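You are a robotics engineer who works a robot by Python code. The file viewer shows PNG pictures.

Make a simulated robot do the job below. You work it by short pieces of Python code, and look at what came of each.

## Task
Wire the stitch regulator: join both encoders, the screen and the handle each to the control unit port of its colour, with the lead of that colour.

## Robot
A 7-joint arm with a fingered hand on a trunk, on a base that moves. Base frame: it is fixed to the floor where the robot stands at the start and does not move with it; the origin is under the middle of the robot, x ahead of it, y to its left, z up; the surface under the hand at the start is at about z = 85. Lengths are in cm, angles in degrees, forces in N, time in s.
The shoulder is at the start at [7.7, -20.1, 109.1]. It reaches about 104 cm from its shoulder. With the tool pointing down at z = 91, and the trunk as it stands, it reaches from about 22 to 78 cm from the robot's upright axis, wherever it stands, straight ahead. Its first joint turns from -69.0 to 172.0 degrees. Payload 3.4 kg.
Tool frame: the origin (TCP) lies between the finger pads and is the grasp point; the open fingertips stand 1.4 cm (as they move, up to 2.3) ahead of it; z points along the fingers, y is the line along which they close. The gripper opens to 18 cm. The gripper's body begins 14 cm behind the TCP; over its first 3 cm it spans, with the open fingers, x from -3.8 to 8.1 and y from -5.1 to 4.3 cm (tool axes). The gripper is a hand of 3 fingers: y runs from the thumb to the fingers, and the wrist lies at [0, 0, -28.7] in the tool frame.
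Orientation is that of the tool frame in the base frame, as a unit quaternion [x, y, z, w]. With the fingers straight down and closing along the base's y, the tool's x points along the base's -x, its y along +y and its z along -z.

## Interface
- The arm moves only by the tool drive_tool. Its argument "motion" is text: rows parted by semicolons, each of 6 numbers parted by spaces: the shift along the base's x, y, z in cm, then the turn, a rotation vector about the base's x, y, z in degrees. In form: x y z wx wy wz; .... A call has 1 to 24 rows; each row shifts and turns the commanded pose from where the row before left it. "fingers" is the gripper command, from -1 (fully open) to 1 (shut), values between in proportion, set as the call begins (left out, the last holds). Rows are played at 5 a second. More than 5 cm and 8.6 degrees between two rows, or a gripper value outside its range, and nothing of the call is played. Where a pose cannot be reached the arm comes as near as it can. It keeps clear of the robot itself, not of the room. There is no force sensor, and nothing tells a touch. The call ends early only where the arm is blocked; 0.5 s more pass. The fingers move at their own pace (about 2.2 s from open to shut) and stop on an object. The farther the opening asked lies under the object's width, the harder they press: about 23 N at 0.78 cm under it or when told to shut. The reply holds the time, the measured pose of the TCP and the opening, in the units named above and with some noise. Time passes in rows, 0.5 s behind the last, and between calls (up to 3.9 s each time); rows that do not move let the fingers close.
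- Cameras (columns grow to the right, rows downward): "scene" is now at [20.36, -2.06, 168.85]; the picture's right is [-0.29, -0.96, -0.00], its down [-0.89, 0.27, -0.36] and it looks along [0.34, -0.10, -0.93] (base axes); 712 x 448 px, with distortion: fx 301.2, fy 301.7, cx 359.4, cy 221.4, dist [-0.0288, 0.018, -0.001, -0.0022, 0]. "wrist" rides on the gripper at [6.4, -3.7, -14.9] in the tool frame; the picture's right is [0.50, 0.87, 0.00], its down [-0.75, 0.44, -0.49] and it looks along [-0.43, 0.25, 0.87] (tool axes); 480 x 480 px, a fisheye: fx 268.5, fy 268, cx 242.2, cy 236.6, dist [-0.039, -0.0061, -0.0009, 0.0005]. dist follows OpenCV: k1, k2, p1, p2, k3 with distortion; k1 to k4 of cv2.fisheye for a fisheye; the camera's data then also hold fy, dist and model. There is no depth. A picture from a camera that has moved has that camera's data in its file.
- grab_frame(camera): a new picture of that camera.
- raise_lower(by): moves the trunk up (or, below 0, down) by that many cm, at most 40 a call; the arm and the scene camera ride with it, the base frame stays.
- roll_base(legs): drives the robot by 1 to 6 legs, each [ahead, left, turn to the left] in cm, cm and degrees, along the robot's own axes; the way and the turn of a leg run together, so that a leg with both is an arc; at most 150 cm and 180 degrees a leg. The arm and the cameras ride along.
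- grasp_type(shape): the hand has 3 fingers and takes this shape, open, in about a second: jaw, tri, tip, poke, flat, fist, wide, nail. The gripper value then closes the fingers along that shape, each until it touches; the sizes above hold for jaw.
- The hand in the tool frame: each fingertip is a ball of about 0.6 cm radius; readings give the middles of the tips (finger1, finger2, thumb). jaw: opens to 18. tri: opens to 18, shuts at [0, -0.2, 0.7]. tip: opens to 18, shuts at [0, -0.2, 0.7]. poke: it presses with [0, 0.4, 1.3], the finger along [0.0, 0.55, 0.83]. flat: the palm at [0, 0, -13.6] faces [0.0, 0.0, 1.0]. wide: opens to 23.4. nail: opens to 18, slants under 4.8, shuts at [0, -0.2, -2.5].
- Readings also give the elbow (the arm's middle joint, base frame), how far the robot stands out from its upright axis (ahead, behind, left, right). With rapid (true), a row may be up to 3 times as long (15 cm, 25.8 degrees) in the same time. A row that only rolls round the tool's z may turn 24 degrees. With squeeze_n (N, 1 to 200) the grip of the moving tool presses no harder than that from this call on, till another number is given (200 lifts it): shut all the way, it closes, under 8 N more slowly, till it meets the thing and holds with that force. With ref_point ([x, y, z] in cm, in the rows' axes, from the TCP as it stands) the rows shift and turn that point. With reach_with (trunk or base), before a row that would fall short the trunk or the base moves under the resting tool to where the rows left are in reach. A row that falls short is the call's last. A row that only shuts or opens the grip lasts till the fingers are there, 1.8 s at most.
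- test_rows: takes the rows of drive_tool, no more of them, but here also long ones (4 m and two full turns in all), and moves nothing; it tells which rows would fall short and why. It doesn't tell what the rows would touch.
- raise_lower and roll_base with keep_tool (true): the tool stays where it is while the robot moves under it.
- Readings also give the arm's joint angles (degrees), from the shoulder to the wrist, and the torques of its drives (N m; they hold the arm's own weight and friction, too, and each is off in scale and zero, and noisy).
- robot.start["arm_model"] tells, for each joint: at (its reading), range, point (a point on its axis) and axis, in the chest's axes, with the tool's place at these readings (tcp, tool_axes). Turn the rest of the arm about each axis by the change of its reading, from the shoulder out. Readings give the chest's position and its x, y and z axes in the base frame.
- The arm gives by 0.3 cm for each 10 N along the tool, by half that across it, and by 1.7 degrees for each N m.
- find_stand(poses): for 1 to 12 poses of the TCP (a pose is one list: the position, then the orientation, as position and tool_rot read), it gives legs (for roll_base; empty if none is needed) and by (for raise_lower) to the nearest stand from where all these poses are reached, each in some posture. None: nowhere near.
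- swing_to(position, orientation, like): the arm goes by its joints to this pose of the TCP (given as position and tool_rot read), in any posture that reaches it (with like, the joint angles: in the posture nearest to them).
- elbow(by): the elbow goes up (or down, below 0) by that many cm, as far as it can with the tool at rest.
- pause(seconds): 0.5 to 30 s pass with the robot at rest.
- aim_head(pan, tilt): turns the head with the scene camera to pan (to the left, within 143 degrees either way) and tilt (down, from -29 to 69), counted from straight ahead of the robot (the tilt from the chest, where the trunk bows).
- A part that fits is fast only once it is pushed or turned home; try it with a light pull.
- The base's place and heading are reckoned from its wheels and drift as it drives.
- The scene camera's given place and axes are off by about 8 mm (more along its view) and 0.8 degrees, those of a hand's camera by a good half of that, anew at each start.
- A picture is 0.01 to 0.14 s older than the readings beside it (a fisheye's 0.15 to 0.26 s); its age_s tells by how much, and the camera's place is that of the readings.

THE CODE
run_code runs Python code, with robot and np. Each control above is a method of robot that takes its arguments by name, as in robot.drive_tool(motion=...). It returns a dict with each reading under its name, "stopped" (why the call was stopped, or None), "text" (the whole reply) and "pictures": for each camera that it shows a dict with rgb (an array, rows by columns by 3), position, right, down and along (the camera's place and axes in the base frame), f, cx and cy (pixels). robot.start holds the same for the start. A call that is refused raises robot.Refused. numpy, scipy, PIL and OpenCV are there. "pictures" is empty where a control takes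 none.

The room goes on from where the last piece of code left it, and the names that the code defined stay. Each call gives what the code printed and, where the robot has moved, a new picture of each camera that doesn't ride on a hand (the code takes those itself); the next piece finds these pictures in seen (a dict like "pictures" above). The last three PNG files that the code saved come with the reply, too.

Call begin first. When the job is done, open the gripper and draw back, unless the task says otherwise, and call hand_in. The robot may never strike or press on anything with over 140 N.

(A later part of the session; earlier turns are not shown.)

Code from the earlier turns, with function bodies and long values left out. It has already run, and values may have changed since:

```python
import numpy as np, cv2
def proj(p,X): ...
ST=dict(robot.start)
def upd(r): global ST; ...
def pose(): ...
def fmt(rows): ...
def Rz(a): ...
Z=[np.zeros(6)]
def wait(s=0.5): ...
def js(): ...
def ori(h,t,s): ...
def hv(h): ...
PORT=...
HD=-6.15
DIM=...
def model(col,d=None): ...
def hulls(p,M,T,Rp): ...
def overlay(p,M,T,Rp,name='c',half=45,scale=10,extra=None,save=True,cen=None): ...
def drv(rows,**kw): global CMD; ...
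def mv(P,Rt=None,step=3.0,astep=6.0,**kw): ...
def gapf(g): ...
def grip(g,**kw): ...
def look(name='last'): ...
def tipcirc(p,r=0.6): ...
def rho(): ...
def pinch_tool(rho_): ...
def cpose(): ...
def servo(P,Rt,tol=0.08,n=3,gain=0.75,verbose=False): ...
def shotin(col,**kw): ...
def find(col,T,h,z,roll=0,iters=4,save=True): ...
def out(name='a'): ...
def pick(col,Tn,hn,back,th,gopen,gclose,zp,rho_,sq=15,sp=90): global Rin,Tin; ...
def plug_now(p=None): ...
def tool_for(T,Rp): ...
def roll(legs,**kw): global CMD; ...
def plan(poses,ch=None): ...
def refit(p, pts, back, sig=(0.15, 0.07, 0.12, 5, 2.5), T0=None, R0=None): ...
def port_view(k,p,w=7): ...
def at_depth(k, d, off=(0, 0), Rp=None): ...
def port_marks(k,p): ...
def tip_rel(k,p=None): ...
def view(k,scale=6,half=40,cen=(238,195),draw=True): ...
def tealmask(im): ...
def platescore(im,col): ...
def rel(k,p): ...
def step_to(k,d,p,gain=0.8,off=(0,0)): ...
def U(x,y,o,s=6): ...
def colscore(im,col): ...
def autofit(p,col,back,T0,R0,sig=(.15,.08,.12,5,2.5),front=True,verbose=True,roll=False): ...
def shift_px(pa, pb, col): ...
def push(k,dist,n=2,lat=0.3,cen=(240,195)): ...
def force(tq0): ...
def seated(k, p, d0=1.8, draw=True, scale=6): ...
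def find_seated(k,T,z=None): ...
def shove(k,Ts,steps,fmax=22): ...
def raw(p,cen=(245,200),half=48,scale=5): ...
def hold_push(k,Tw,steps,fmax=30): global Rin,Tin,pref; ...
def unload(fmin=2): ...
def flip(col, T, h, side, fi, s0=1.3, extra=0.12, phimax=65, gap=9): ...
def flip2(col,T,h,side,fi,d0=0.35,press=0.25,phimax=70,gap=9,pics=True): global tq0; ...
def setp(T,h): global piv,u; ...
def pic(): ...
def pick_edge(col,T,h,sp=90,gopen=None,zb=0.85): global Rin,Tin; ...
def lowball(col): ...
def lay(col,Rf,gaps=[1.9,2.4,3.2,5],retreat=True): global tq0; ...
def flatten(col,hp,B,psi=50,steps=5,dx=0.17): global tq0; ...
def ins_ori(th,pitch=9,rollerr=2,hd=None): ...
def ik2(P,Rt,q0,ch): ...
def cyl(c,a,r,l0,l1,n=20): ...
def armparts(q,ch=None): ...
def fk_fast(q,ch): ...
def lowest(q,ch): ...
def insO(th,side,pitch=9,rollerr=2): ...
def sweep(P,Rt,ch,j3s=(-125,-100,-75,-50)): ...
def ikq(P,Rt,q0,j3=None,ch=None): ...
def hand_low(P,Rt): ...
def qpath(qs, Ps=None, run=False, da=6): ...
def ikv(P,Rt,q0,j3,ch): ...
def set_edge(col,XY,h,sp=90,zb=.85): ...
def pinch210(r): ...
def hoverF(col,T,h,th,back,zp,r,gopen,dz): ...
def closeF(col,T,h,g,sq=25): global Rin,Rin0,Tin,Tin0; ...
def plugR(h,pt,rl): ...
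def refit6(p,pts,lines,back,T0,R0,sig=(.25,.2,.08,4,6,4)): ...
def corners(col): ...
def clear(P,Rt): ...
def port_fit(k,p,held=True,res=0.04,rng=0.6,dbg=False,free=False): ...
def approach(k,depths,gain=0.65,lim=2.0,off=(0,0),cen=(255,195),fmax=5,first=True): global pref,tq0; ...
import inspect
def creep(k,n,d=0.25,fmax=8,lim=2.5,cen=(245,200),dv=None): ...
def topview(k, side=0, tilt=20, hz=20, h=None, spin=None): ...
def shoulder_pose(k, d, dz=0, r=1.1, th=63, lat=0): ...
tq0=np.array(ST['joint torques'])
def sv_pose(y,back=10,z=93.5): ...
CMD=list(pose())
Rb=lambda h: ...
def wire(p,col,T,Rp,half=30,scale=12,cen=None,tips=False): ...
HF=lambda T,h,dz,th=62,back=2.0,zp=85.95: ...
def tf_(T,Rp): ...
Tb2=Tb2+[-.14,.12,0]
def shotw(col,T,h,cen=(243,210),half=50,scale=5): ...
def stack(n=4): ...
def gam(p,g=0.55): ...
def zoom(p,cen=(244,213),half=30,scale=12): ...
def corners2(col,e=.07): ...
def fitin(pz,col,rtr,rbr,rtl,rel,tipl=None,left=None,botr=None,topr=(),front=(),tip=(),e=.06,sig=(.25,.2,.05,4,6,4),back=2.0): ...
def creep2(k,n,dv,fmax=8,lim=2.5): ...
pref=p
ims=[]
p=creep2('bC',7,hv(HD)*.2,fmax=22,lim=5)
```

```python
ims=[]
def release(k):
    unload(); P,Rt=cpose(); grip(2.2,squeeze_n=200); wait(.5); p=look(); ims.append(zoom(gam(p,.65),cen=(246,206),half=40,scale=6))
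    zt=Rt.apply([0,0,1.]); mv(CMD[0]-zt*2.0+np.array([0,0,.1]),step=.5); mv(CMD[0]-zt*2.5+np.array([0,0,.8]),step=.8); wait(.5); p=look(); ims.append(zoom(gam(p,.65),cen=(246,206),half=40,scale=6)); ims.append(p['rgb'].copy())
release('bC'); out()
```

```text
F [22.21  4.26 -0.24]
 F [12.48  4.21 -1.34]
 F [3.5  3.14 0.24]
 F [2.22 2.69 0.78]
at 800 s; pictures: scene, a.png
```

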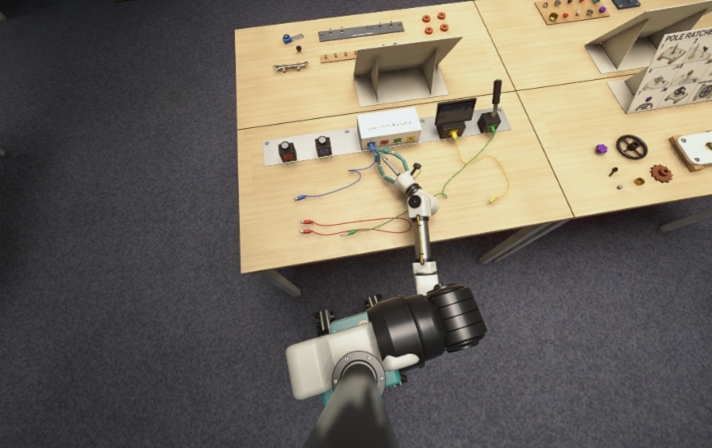

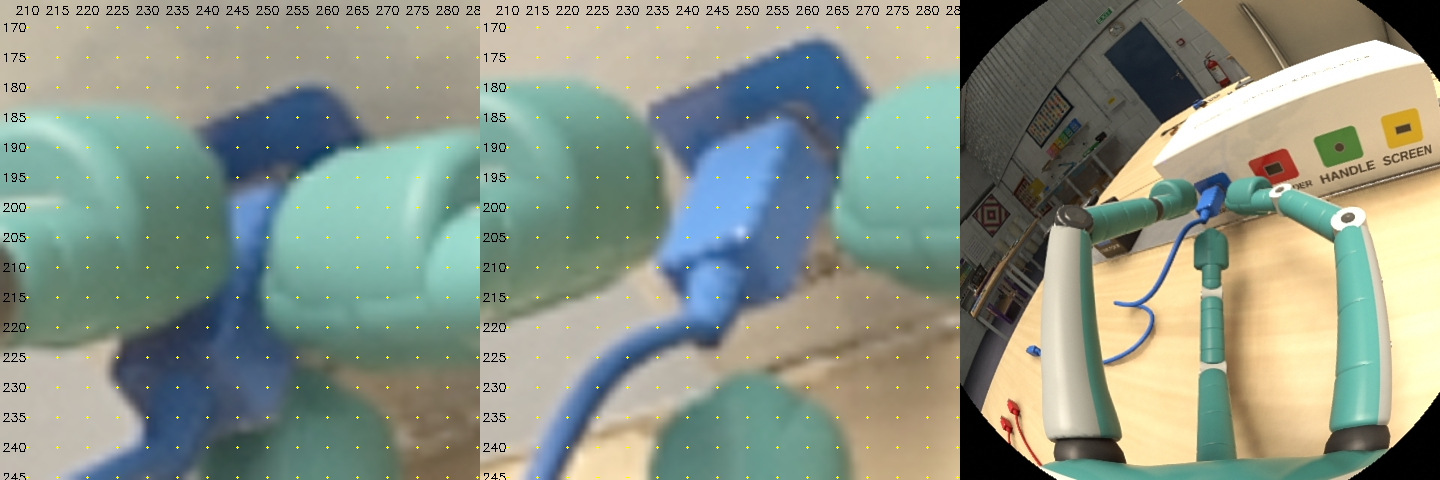

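```python
ims=[]
def topcheck(k,spin=150,h=None,hz=21):
    Pv,Rv=topview(k,tilt=14,hz=hz,spin=spin,h=HD+15 if h is None else h,side=0); Pv=Pv-hv(HD)*.3
    P=CMD[0].copy(); mv(np.r_[P[:2],max(P[2],Pv[2]+2)],step=2.5); mv(Pv+[-1.5,0,2],Rv,step=3,astep=7); servo(Pv,Rv,n=1); wait(.7); p=look(); js()
    c=np.round(proj(p,PORT[k]-hv(HD)*1.5)[0]).astype(int)
    ims.append(overlay(p,model(k[0]),PORT[k]-hv(HD)*.12,Rz(HD),half=40,scale=6,extra=port_marks(k,p),save=False,cen=c)); raw(p,cen=c,half=30,scale=8); ims.append(p['rgb'].copy()); return p
mv(CMD[0]-hv(HD)*1.5-hv(HD+90)*1.5+np.array([0,0,.5]),step=1)
p=topcheck('bC'); out()
```

```text
[68.34, -3.84, 93.99] [42.7, 17.7, -19.7, 83.0, 27.1, -104.0, 128.8] [27.4, -7.11, 108.18] [-1.08, 22.98, 133.0]
at 806 s; pictures: scene, a.png
```

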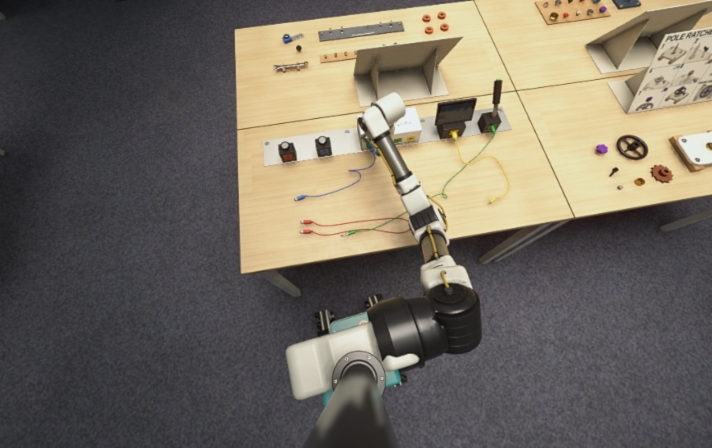

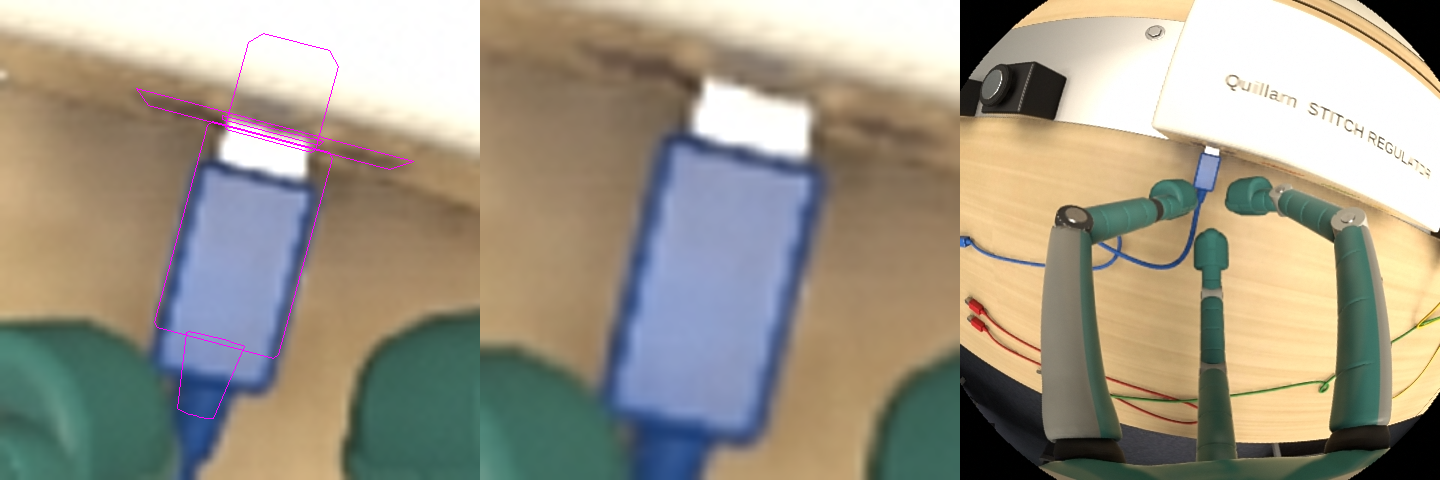

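```python
ims=[]
def to_shoulder(k,out_,lat=0):
    d=1.1+out_
    mv(CMD[0]+[-1,0,3],step=2); mv(*shoulder_pose(k,d,dz=5,lat=lat),step=2,astep=7); js()
    if abs(ST['finger_gap']-2.1)>.3: grip(2.1,squeeze_n=200)
    servo(*shoulder_pose(k,d,dz=2.5,lat=lat),n=1); wait(.5); p=look()
    ims.append(overlay(p,model(k[0]),PORT[k]-hv(HD)*(.12+out_),Rz(HD),half=60,scale=4,extra=port_marks(k,p)+tipcirc(p),save=False,cen=(245,215)))
def shove(k,out_,lat=0,fmax=30,n=12,dz=0.1):
    global tq0
    print(servo(*shoulder_pose(k,1.1+out_,dz=dz,lat=lat),n=2)); print(grip(0.6,squeeze_n=4)); wait(.5); drv(Z,squeeze_n=30)
    p=look(); raw(p,cen=(250,205))
    drv([np.r_[hv(HD)*.15,0,0,0]]); wait(.5); tq0=np.array(ST['joint torques']); P0=cpose()[0]
    for i in range(n):
        drv([np.r_[hv(HD)*.12,0,0,0]]*2); wait(.5); p=look(); F=force(tq0); D=p['ct'][0]-P0
        if i%3==1 or F[0]>fmax: raw(p,cen=(250,205))
        print('fwd %.2f left %.2f up %.2f'%(D@hv(HD),D@hv(HD+90),D[2]),'F',F,'gap',ST['finger_gap'])
        if F[0]>fmax or abs(F[2])>12 or abs(F[1])>12: break
to_shoulder('bC',.45,lat=-.1); out()
```

```text
[68.35, -3.02, 95.04] [14.4, 33.9, -34.5, 105.6, -13.6, -53.9, 117.9] [11.29, -16.49, 101.88] [-1.25, 23.05, 133.09]
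at 811 s; pictures: scene, a.png
```

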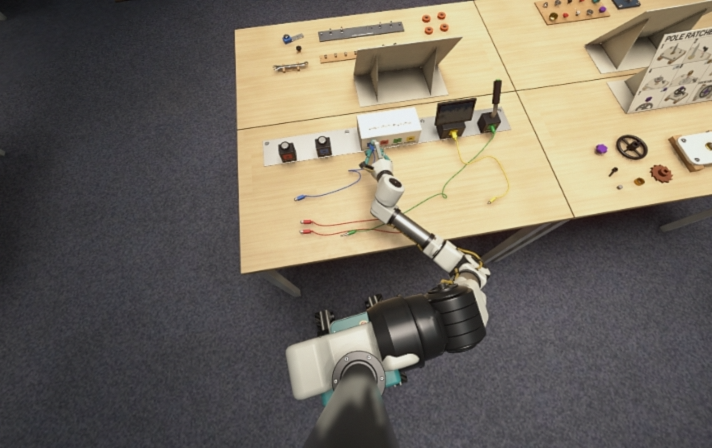

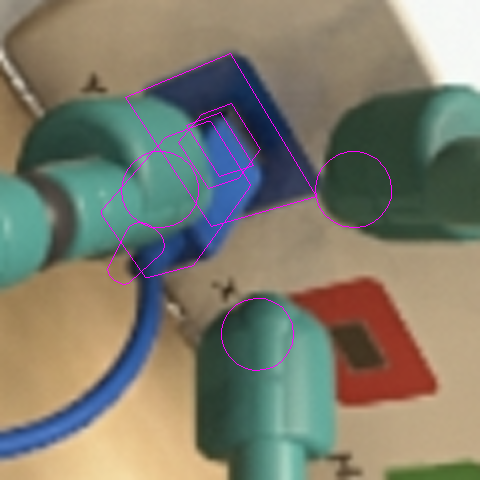

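```python
ims=[]
shove('bC',.45,lat=-.1,dz=0.15,fmax=28); out()
```

```text
(array([ 0.09, -0.05, -0.03]), array([-0.16, -0.11,  0.03]))
(0.61, [[0.53, 0.32, 0.64], [-0.74, 0.51, 0.74], [-0.04, -0.72, 0.7]])
fwd 0.11 left -0.10 up 0.09 F [ 2.68  0.11 -0.98] gap 0.48
fwd 0.46 left 0.05 up -0.04 F [ 3.17  0.04 -0.07] gap 0.49
fwd 0.50 left 0.05 up -0.05 F [ 6.32  0.33 -0.11] gap 0.51
fwd 0.74 left -0.14 up -0.09 F [ 9.77  0.28 -0.31] gap 0.57
fwd 0.82 left -0.02 up -0.07 F [14.93  0.31 -1.27] gap 0.79
fwd 1.18 left 0.15 up -0.07 F [11.84 -0.15 -1.19] gap 0.64
fwd 1.20 left 0.17 up -0.05 F [14.21 -0.42 -0.65] gap 0.75
fwd 1.29 left 0.03 up -0.08 F [17.36 -0.19 -0.84] gap 0.74
fwd 1.31 left 0.04 up -0.08 F [22.75  0.05 -1.92] gap 0.75
fwd 1.07 left 0.03 up 0.04 F [26.33 -0.66 -1.45] gap 0.76
drv: off [ 1.55 -0.27  0.03] 7.73, 12.34, 5.14, -2.42, 2.58, -0.1]
elbow: [11.2, -14.75, 100.95]
joints allow a turn about the tool's z of: [130.0, -360.0]
trunk travel left (down, up): [-43.7, 10.5]
robot x, y, heading: [-2.1, 23.6, 0.3]
stands out: [72.6, 27.9, 25.3, 47.3]
chest position: [-1.91, 23.32, 133.19]
chest axes: [[1.0, 0.0029, -0.0035], [-0.0029, 1.0, 0.0029], [0.0035, -0.0029, 1.0]]
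head pan, tilt: [-16.6, 68.8]
fwd 1.09 left 0.05 up 0.02 F [33.11  0.45 -2.95] gap 0.82
at 830 s; pictures: scene, a.png
```

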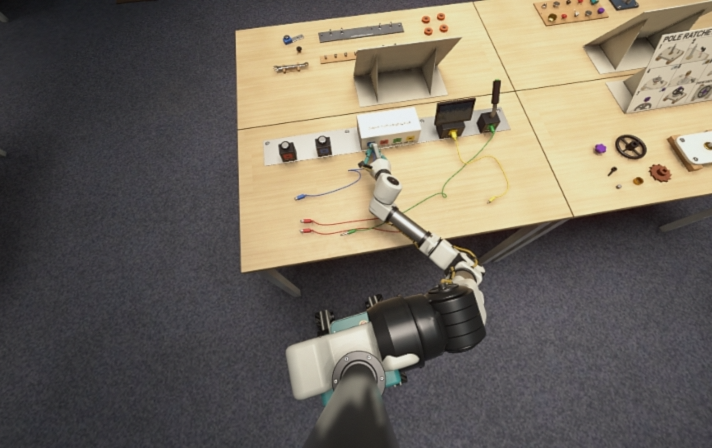

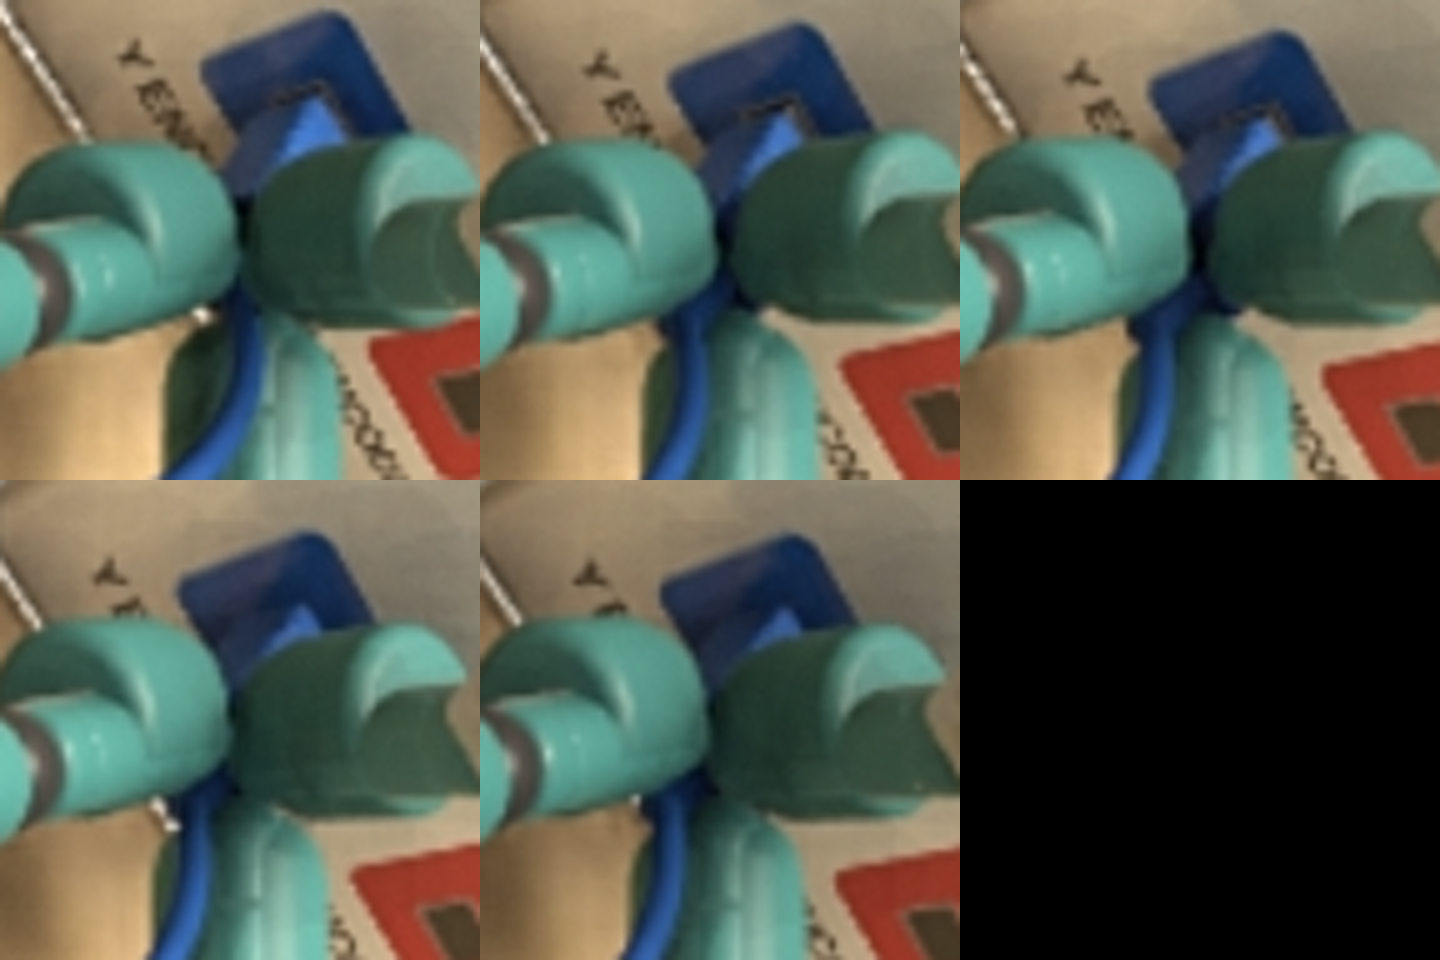

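```python
ims=[]
def unshove():
    global CMD
    for i in range(8):
        F=force(tq0); print(' F',F)
        if F[0]<4.5: break
        upd(robot.drive_tool(motion=fmt([np.r_[-hv(HD)*min(.5,(F[0]-2)/22),0,0,0]]))); wait(.5)
    grip(2.1,squeeze_n=200); wait(.5); CMD=list(pose())
    mv(CMD[0]-hv(HD)*.8+np.array([0,0,1.0]),step=.7); mv(CMD[0]+np.array([-1,0,4]),step=2)
unshove(); p=topcheck('bC'); out()
```

```text
F [33.11  0.45 -2.95]
 F [23.29 -0.21 -2.7 ]
 F [12.68 -1.75 -1.97]
 F [ 6.59 -0.83 -0.7 ]
 F [ 1.01 -1.74 -0.05]
[68.3, -3.91, 94.22] [43.2, 18.5, -20.8, 83.0, 28.3, -104.0, 129.7] [27.87, -7.59, 108.29] [-1.16, 23.12, 133.17]
at 843 s; pictures: scene, a.png
```

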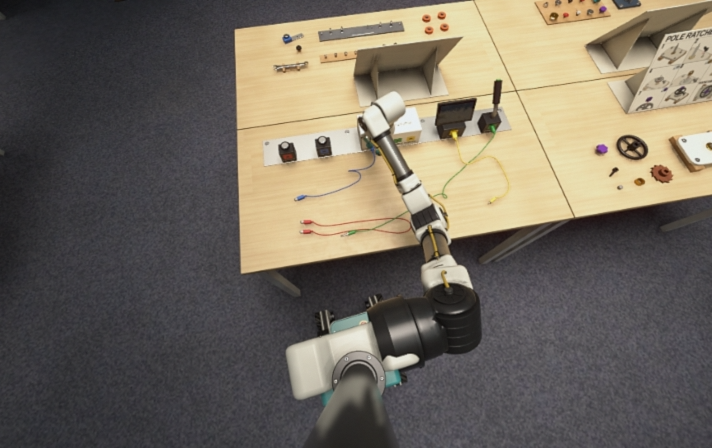

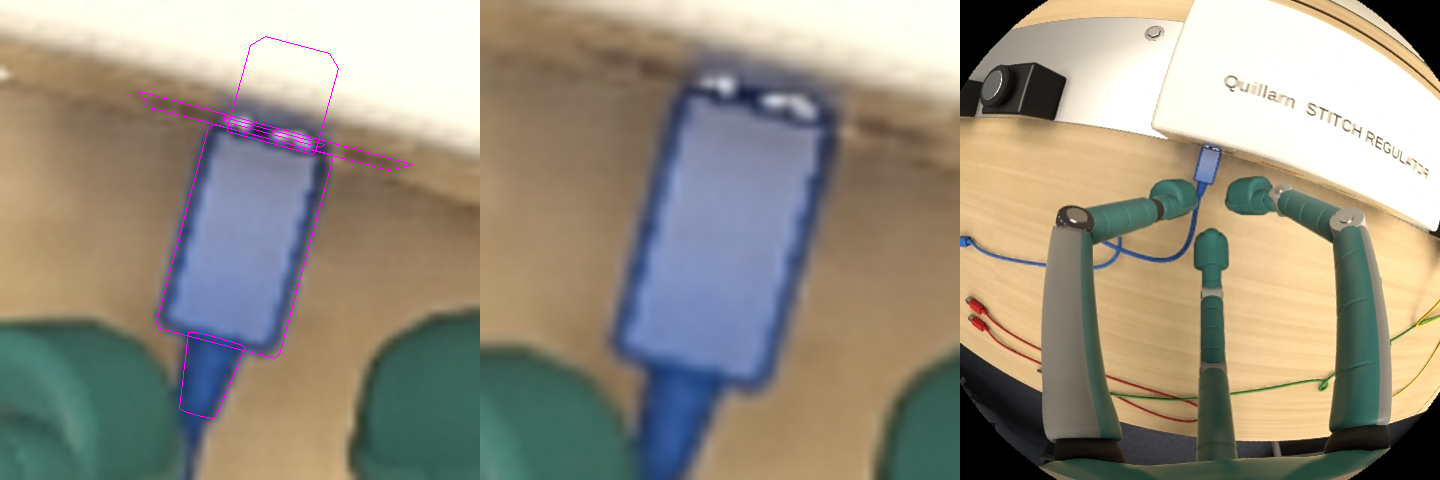

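```python
ims=[]
def look_plug(col,T,h,dx=2.7,z=91.5):
    Rt=ori(h-25,42,172); P=np.array(T)+hv(h-90)*dx+hv(h)*1.0; P[2]=z
    mv(P+[0,0,3],Rt,step=3,astep=7); mv(P,Rt,step=2); js()
    r=find(col,T,h,85.03+DIM[col]['W']/2,roll=90 if col!='g' else 0); ims.append(look()['rgb'].copy()); return r
mv(CMD[0]+[-3,2,5],step=3)
Tb2,hb2=look_plug('b',Tb2,95); out()
```

```text
[61.43, 32.31, 91.49] [33.3, 10.9, -35.9, 95.3, 48.8, -77.5, 71.0] [23.18, -1.66, 102.37] [-1.3, 23.24, 133.13]
find [59.   31.21 85.83] 96.5 30.6
at 849 s; pictures: scene, a.png
```

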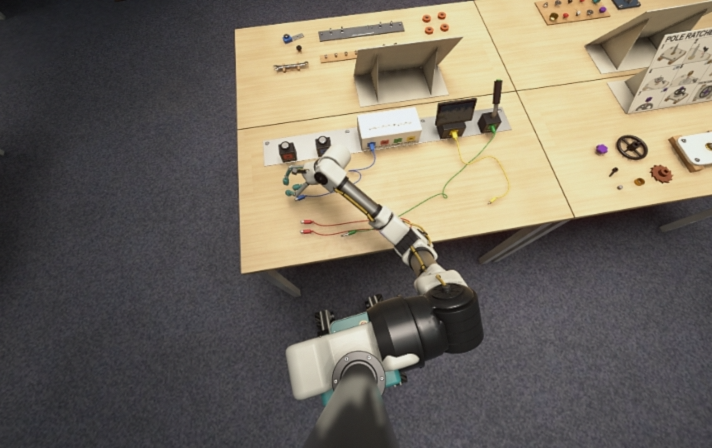

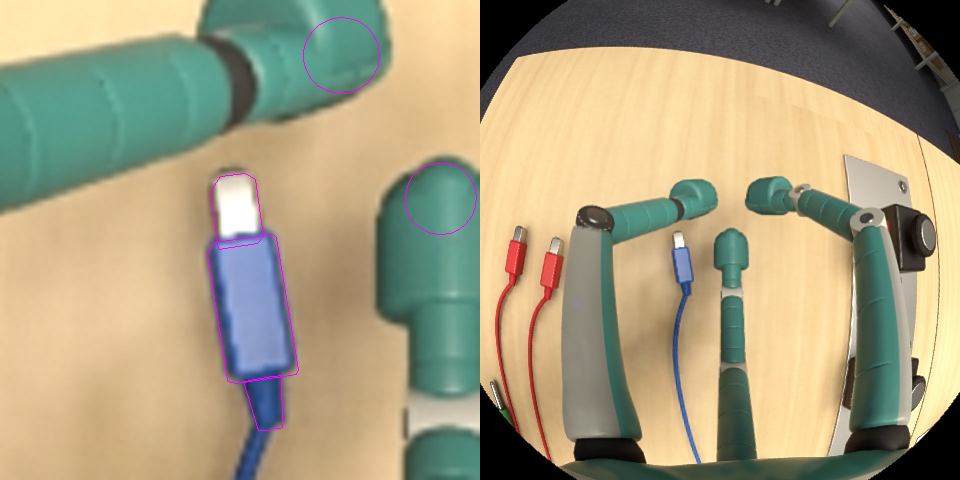

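```python
ims=[]
def pickflat(col,T,h,g=1.0,th=62,r=1.3,zp=85.95,gopen=2.4,back=2.0):
    H=lambda dz: hoverF(col,T,h,th,back,zp,r,gopen,dz)
    plan([H(0)])
    mv(*H(4.5),step=2,astep=6,fingers=gapf(gopen),squeeze_n=200); js()
    servo(*H(1.4),n=2); shotw(col,T,h); tqa=np.array(ST['joint torques'])
    print(servo(*H(0),n=2)); p=shotw(col,T,h); print(force(tqa),p['ct'][0]+p['ct'][1].apply(p['tips']))
def grabflat(col,T,h,g=1.0):
    closeF(col,T,h,g); shotin(col,half=50,scale=5,cen=(243,210))
    mv(CMD[0]+[0,0,3],step=.75); wait(.5); return shotin(col,half=50,scale=5,cen=(243,210))
pickflat('b',Tb2,hb2); out()
```

```text
[59.3 28.9 86.9] [ 45.  20. -46.  64. 103. -72. -20.] 0.0 0.0 [ 28.06  -7.64 108.61]
[59.03, 28.83, 91.43] [38.9, 16.3, -29.4, 74.5, 89.3, -81.2, -11.3] [25.96, -5.75, 105.54] [-1.29, 23.25, 133.13]
(array([0.06, 0.01, 0.03]), array([-0.04, -0.3 , -0.19]))
[ 0.5   1.24 -0.8 ] [[59.02 30.38 88.13]
 [60.81 29.29 85.7 ]
 [57.51 28.94 85.63]]
at 855 s; pictures: scene, a.png
```

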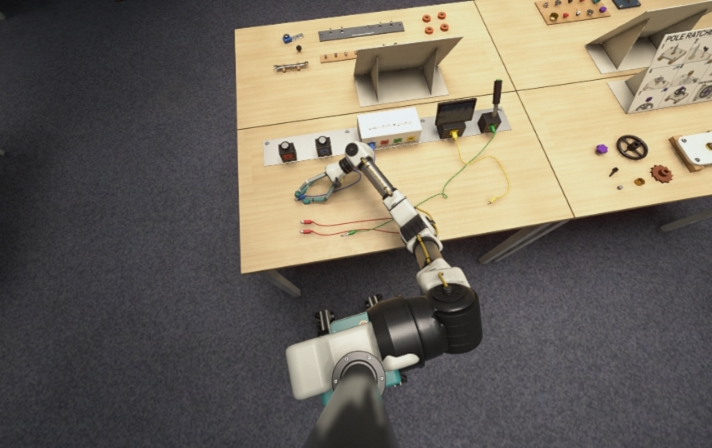

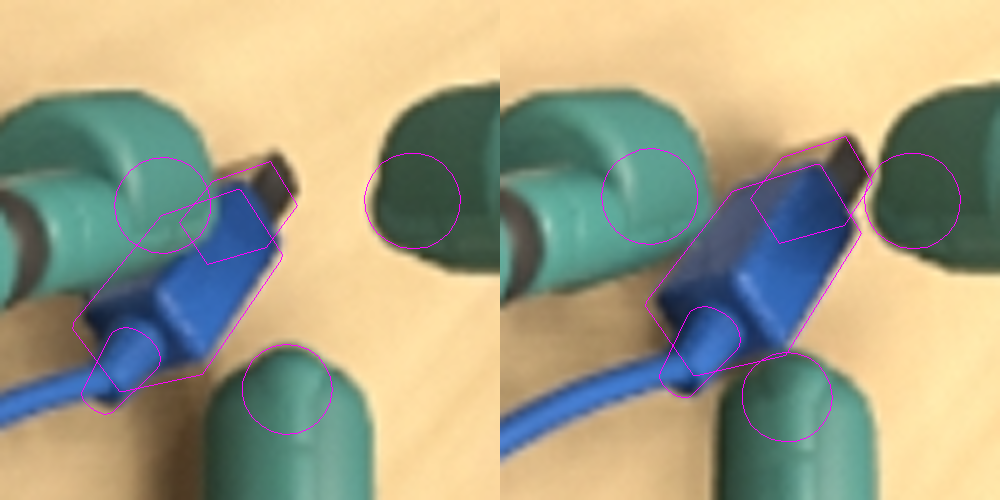

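```python
ims=[]
p=grabflat('b',Tb2,hb2)
way=[((59,30,92),(93,0,0)),((59.5,27,93.5),(70,-6,5)),((61,24,94),(45,-6,25)),((63,21,94),(20,2,55)),((65,18.5,93.5),(3,7,75)),((67,17,92.3),(HD,10,88))]
poses=[tool_for(T,plugR(*a)) for T,a in way]; plan(poses)
for i,(P,Rt) in enumerate(poses):
    mv(P,Rt,step=2.5,astep=6); js()
wait(.5); pz=stack(); ims.append(pz['rgb'].copy()); out(); ims=[zoom(gam(pz))]; out('b'); print(rho(),ST['finger_gap'])
```

```text
pinch point in plug frame [-1.94 -0.11  0.  ]
ct [59.22 28.92 86.77] gap 1.14 (array([0.73, 1.35, 1.12]), array([0.56, 0.69, 0.73])) [21.2, 1.71, 4.4, 7.79, 0.39, 0.07, -0.15]
ct [59.2  28.93 89.81] gap 1.03 (array([0.73, 1.35, 1.21]), array([0.56, 0.69, 0.69])) [21.4, 1.15, 4.75, 7.69, 0.4, 0.09, -0.14]
[59.1 27.7 92.9] [ 44.  27. -44.  79. 102. -69.  -8.] 0.0 0.0 [ 26.55 -11.82 109.17]
[58.8 24.7 94.2] [ 25.  32. -33. 100.  88. -51.  15.] 0.0 0.0 [ 17.04 -15.57 103.9 ]
[59.6 22.  94.6] [ 19.  38. -38. 110.  70. -32.  57.] 0.0 0.0 [ 12.83 -18.87 104.12]
[61.1 19.5 94.6] [  6.  22. -21. 113.  47. -39.  96.] 0.0 0.0 [  6.65 -10.02  97.43]
[62.8 17.5 94. ] [ -1.   8. -14. 112.  31. -34. 117.] 0.0 0.0 [ 2.89 -1.16 94.83]
[64.7 16.3 92.7] [ -2.  -1. -11. 107.  24. -27. 128.] 0.0 0.0 [ 2.07  4.74 94.54]
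[59.09, 27.62, 92.67] [37.0, 19.0, -28.8, 80.5, 88.9, -79.3, -6.1] [24.76, -7.15, 105.21] [-1.15, 23.05, 133.02]
[58.79, 24.54, 94.23] [20.1, 23.6, -21.3, 101.3, 80.1, -61.8, 14.5] [15.43, -10.61, 100.52] [-1.18, 23.08, 132.99]
[59.7, 21.78, 94.69] [9.6, 20.0, -16.0, 110.5, 64.1, -53.1, 46.6] [9.38, -8.97, 97.62] [-1.43, 23.16, 133.08]
[61.2, 19.4, 94.61] [3.1, 6.9, -7.9, 113.7, 47.6, -53.0, 81.5] [5.57, -0.64, 94.97] [-1.37, 23.22, 133.14]
[62.82, 17.54, 94.1] [-0.8, -8.1, -1.2, 113.2, 36.4, -47.7, 97.5] [2.81, 9.14, 95.13] [-1.44, 23.41, 133.0]
[64.54, 16.34, 92.69] [-1.8, -11.9, -0.9, 108.6, 33.1, -36.0, 108.8] [2.13, 11.9, 95.34] [-1.36, 23.45, 133.18]
(array([0.93, 1.47, 1.1 ]), array([0.77, 0.83, 0.63])) 0.97
at 870 s; pictures: scene, a.png, b.png
```

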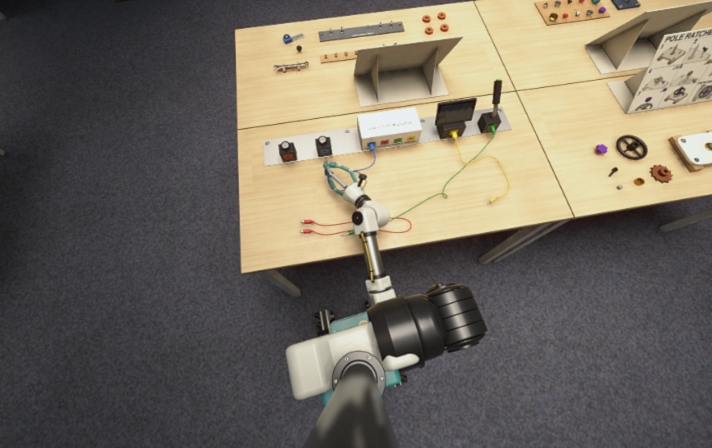

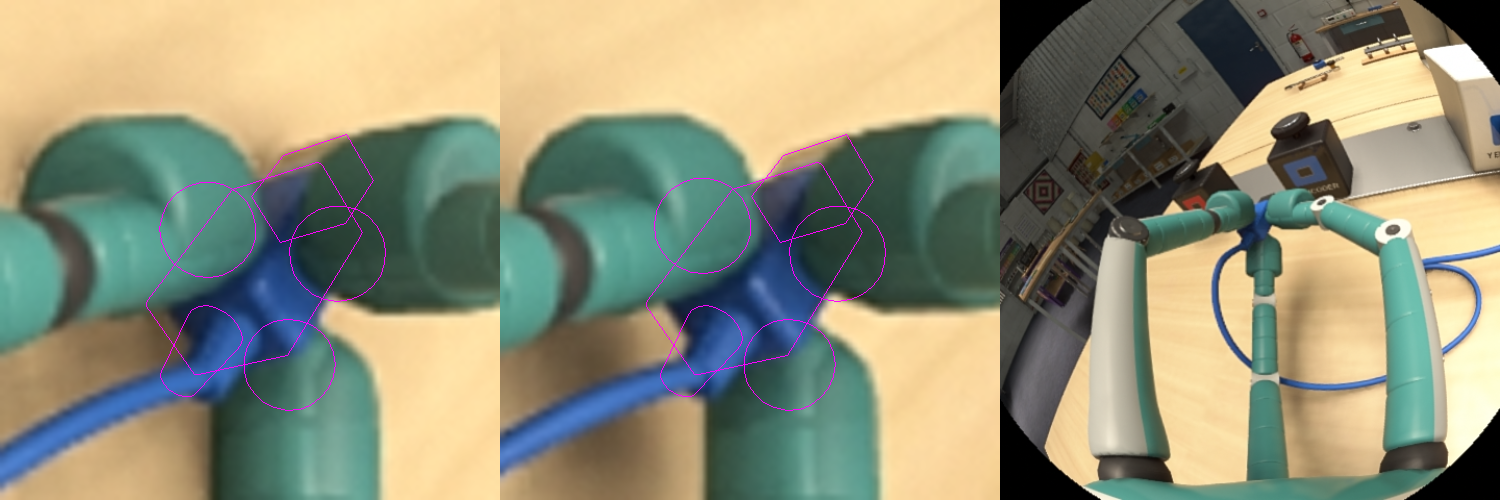

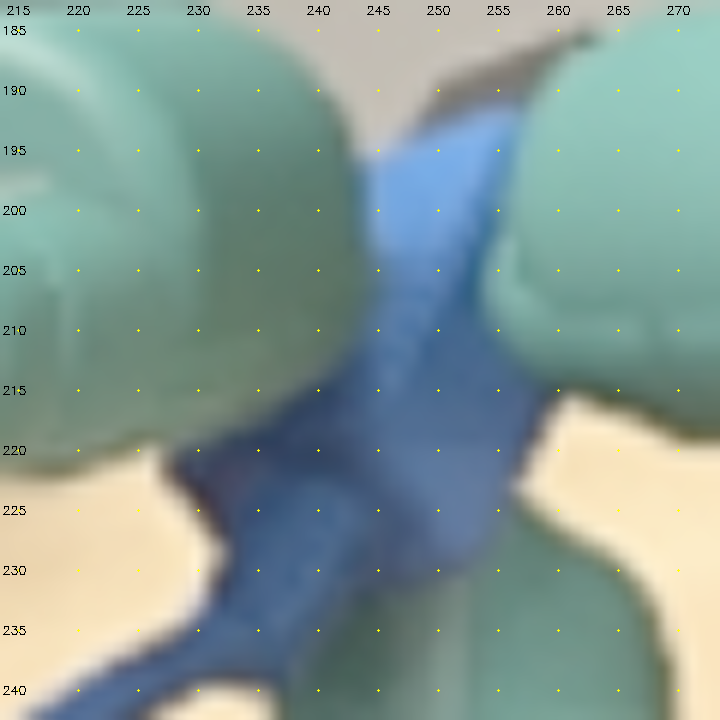

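```python
ims=[]
Tin,Rin=fitin(pz,'b',(245.2,216.8),(253.3,229.5),(226.5,221),(234,236.5),(250,189.8),(231,227),(257,221.5),[(251.3,203.5),(255.3,193.5)],[(244,196),(254,191.8)],[(260,186.3)],e=.08)
k='bE'; PORT[k]=np.array([75.07,15.95,89.35])
def pitch_for(k,cl=0.25):
    for pt in np.arange(2,12,.5):
        if clear(*at_depth(k,1.0,Rp=plugR(HD,pt,90)))[0]>=cl: return pt
pt=pitch_for(k); print('pitch',pt); RI=plugR(HD,pt,90)
def stage(k):
    P,Rt=at_depth(k,-4,off=(0,1.0),Rp=RI); mv(P,Rt,step=1.5,astep=4); servo(P,Rt,n=1); js(); print('wrist low',lowest(ST['joint angles'],None))
    p1=view(k,cen=(255,185),half=48,scale=5); o1=port_view(k,p1); print(port_fit(k,p1,free=True))
    P,Rt=at_depth(k,-3,off=(0,0.1),Rp=RI); servo(P,Rt,n=2)
    p2=view(k,cen=(255,185),half=48,scale=5); o2=port_view(k,p2); print(port_fit(k,p2,free=True,dbg=True)); print(shift_px(pz,p2,k[0])); ims.append(p2['rgb'].copy())
stage(k); out()
```

```text
refit dx,dy,dz,pitchdown,yaw,roll [ 0.   -0.26 -0.04 -3.    2.77 -0.44] res [-1.39 -1.34  0.4  -0.59 -0.29  0.42 -0.25 -0.69 -1.25 -0.85 -0.64 -0.45  0.44 -2.22 -0.5  -1.8   1.93]
tip in tool [0.88 0.36 3.56] axis [0.39 0.17 0.9 ]
pitch 5.5
[67.46, 16.19, 90.8] [0.9, -12.6, -0.3, 100.9, 36.3, -27.8, 105.7] [4.02, 12.02, 95.57] [-1.34, 23.46, 133.18]
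wrist low 4.116284758681346
tip depth,left,up [-4.04  0.06  0.88] cmd-meas [0.03 0.07 0.18] gap 0.94 tq [9.96, -3.65, -2.07, 9.36, -0.19, 0.48, -0.11]
bE onplane [75.09 16.1  89.39] onz [75.17 16.14 89.35] size [3.45 2.79] 0.93
(array([75.09, 16.16, 89.35]), np.float64(0.026597672889650443), np.float64(0.8037579915796039))
tip depth,left,up [-2.89  0.02  0.02] cmd-meas [-0.13  0.03  0.1 ] gap 0.94 tq [10.39, -4.1, -1.63, 9.09, -0.22, 0.45, -0.16]
bE onplane [75.07 15.99 89.42] onz [75.22 16.06 89.35] size [3.39 2.85] 0.93
(array([75.07, 15.95, 89.35]), np.float64(8.758481933466403e-17), np.float64(0.8035240916887572))
(array([-0.25, -0.5 ]), 0.9787246584892273)
at 874 s; pictures: scene, dbg.png
```

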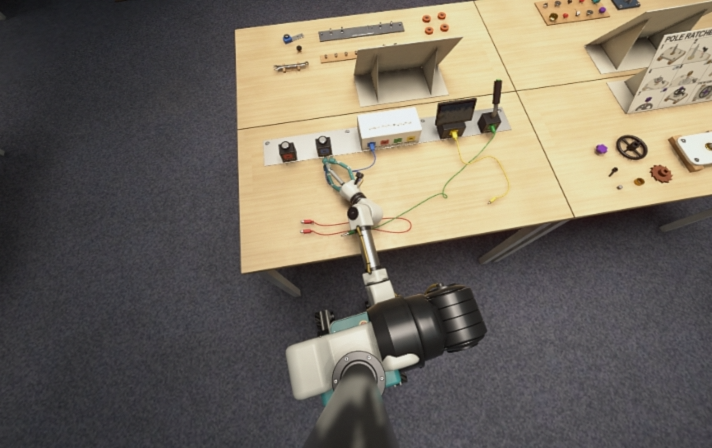

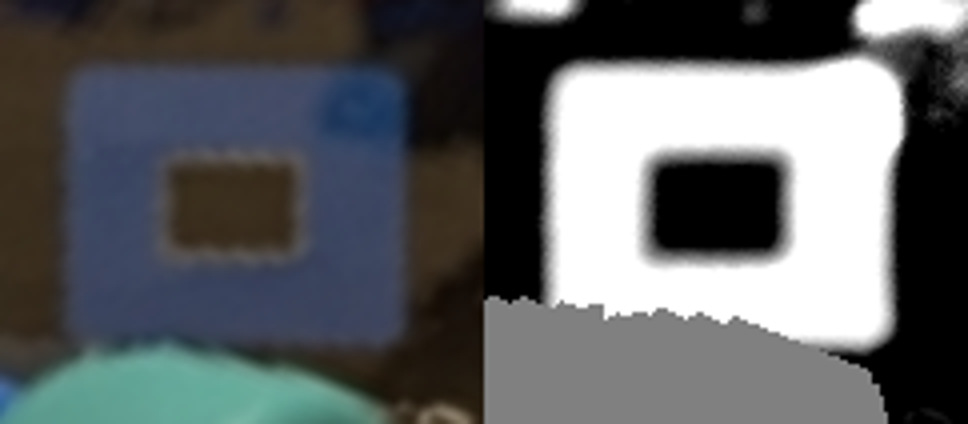

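```python
src=inspect.getsource(port_fit).replace("s=least_squares(f,[best[1],best[2],0])","s=least_squares(lambda z:f(z-1),np.array([best[1],best[2],0])+1,x_scale=.1); s.x=s.x-1")
exec(src)
ims=[]
p=look(); print(port_fit(k,p,free=True))
PORT[k]=np.array([75.08,16.04,89.38])
p=approach(k,[-2.0,-1.2,-.6,-.25],cen=(250,195)); out()
```

```text
(array([75.08, 16.01, 89.41]), np.float64(0.018335497777949072), np.float64(0.8039918914704507))
tip depth,left,up [-2.89 -0.06 -0.01] cmd-meas [-0.13  0.02  0.1 ] gap 0.94 tq [10.52, -4.0, -2.3, 8.9, -0.2, 0.48, -0.15]
  rel [-2.89 -0.04 -0.05]
tip depth,left,up [-2.13 -0.07  0.12] cmd-meas [0.01 0.04 0.01] gap 0.94 tq [11.07, -4.0, -1.83, 9.18, -0.23, 0.48, -0.18]
  rel [-2.13 -0.21  0.08] shift [-0.25  0.  ] 0.98 F [0. 0. 0.]
tip depth,left,up [-1.11 -0.   -0.  ] cmd-meas [-0.08  0.13  0.08] gap 0.94 tq [11.43, -3.86, -2.47, 9.19, -0.25, 0.46, -0.18]
  rel [-1.11  0.06 -0.02] shift [-0.5  -0.25] 0.97 F [0.74 0.68 0.03]
tip depth,left,up [-0.65  0.01  0.  ] cmd-meas [-0.03  0.07  0.08] gap 0.94 tq [11.75, -3.73, -2.04, 9.26, -0.23, 0.48, -0.15]
  rel [-0.65  0.13 -0.01] shift [-0.5  -0.25] 0.97 F [ 1.41  0.41 -0.04]
tip depth,left,up [-0.12 -0.21  0.05] cmd-meas [-0.15  0.22  0.04] gap 0.94 tq [12.41, -4.06, -1.81, 9.45, -0.24, 0.45, -0.18]
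  rel [-0.12  0.18 -0.08] shift [-0.5  0. ] 0.97 F [2.5  0.57 0.04]
at 881 s; pictures: scene, a.png
```

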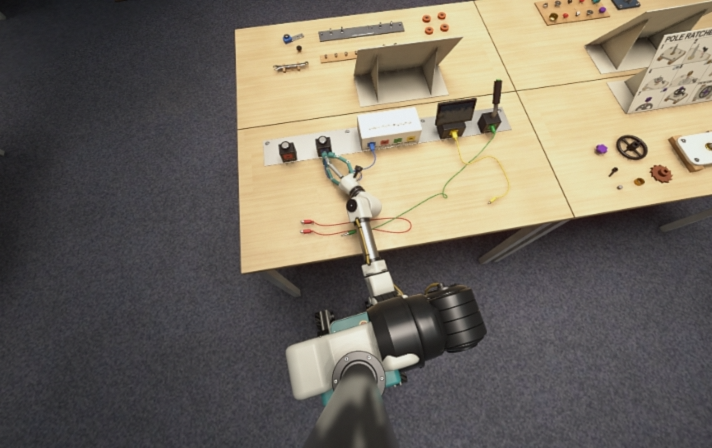

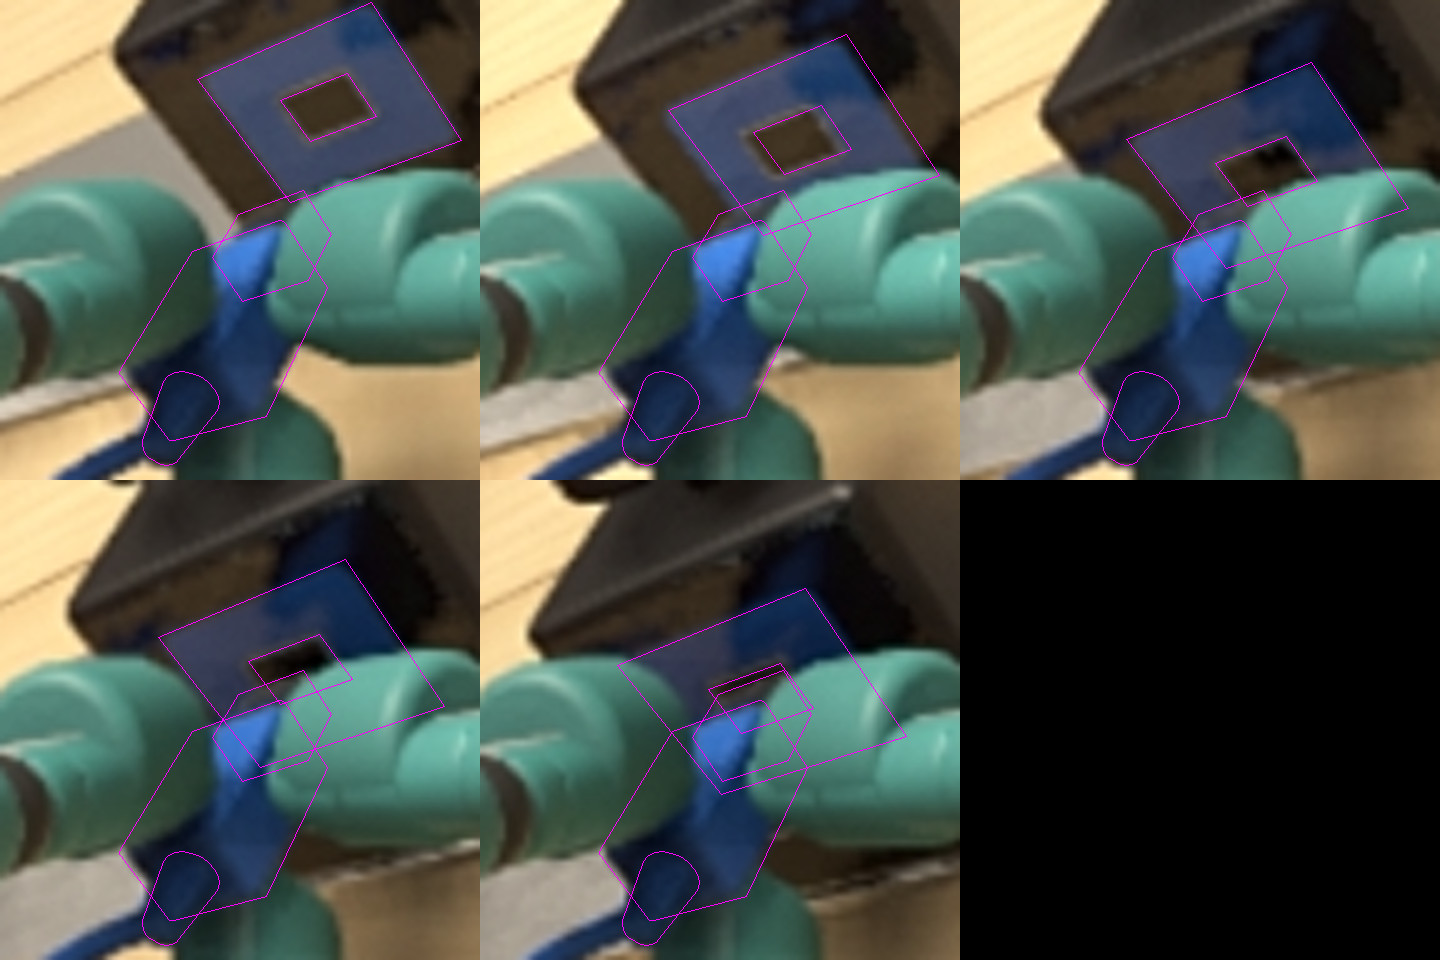

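```python
ims=[]
def zport(k,cen=(252,190)):
    wait(.5); q=stack(); im=zoom(gam(q,.45),cen=cen,half=20,scale=18); ims.append(im); print('tip',tip_rel(k,q),'F',force(tq0))
    x0,y0=np.array(cen)-20; im2=im.copy()
    for h in port_marks(k,q)+[hulls(q,model(k[0]),*plug_now(q))['tip']]: cv2.polylines(im2,[np.round((h-[x0,y0]+.5)*18).astype(np.int32)],True,(255,0,255),1)
    ims.append(im2); return q
q=zport(k); out()
```

```text
tip [-0.12 -0.21  0.06] F [ 3.15  0.85 -0.31]
at 881 s; pictures: scene, a.png
```

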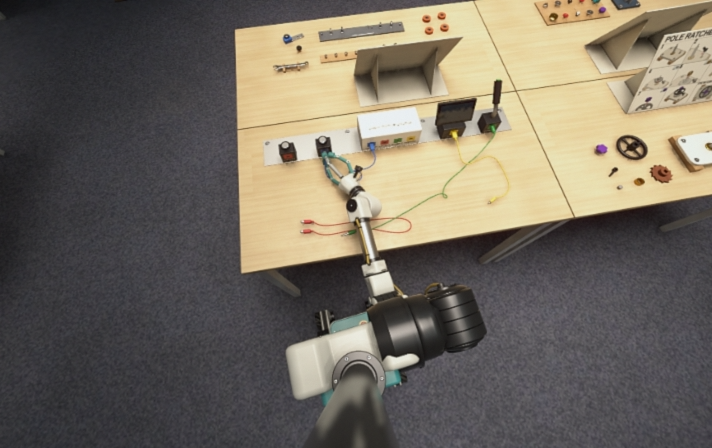

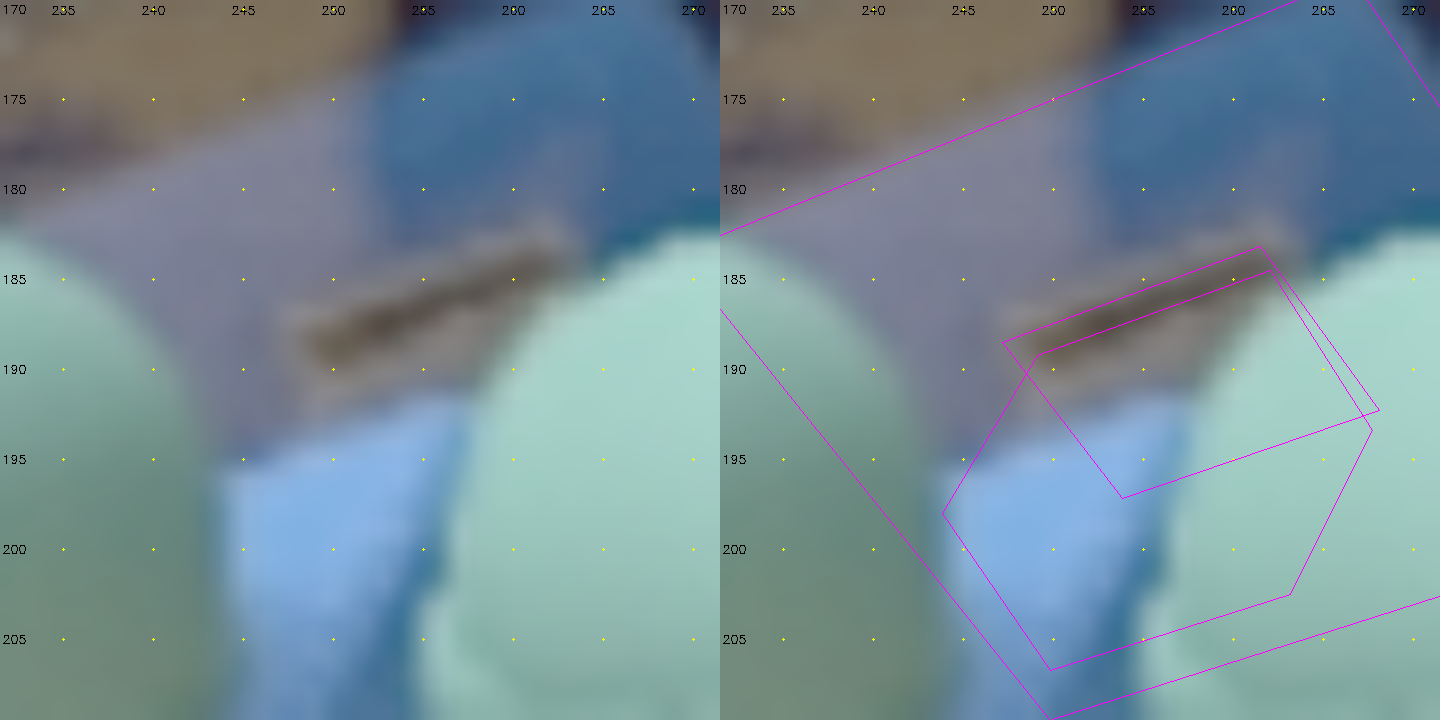

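```python
ims=[]
drv([np.r_[hv(HD)*.1+hv(HD+90)*.11,0,0,0]]); wait(.5); print(tip_rel(k))
p=creep2(k,4,hv(HD)*.18,fmax=7.5,lim=2.5); out()
```

```text
[-0.13  0.03  0.08]
tip [ 0.21 -0.02  0.17] F [ 6.43  0.58 -0.99] slip [-1.  1.] 0.98 gap 0.94
tip [0.19 0.04 0.04] F [ 8.42  0.96 -1.79] slip [-1.75  2.  ] 0.96 gap 0.94
stop
at 885 s; pictures: scene, a.png
```

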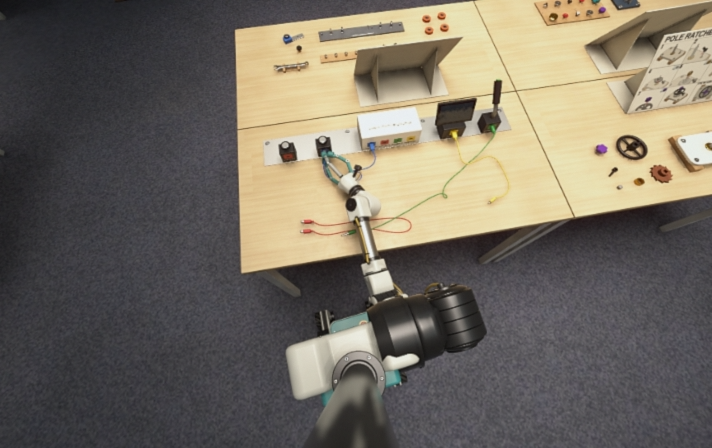

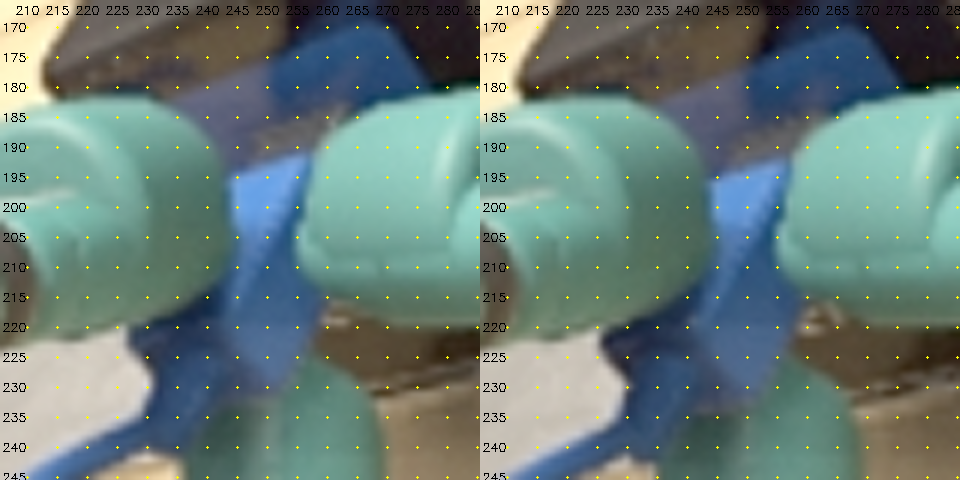

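```python
ims=[]
q=zport(k); print(ST['fingertips']); out()
```

```text
tip [0.19 0.04 0.04] F [ 6.69  0.65 -0.98]
[[0.92, 0.47, 0.75], [-1.21, 0.8, 0.83], [0.03, -1.04, 0.83]]
at 885 s; pictures: scene, a.png
```

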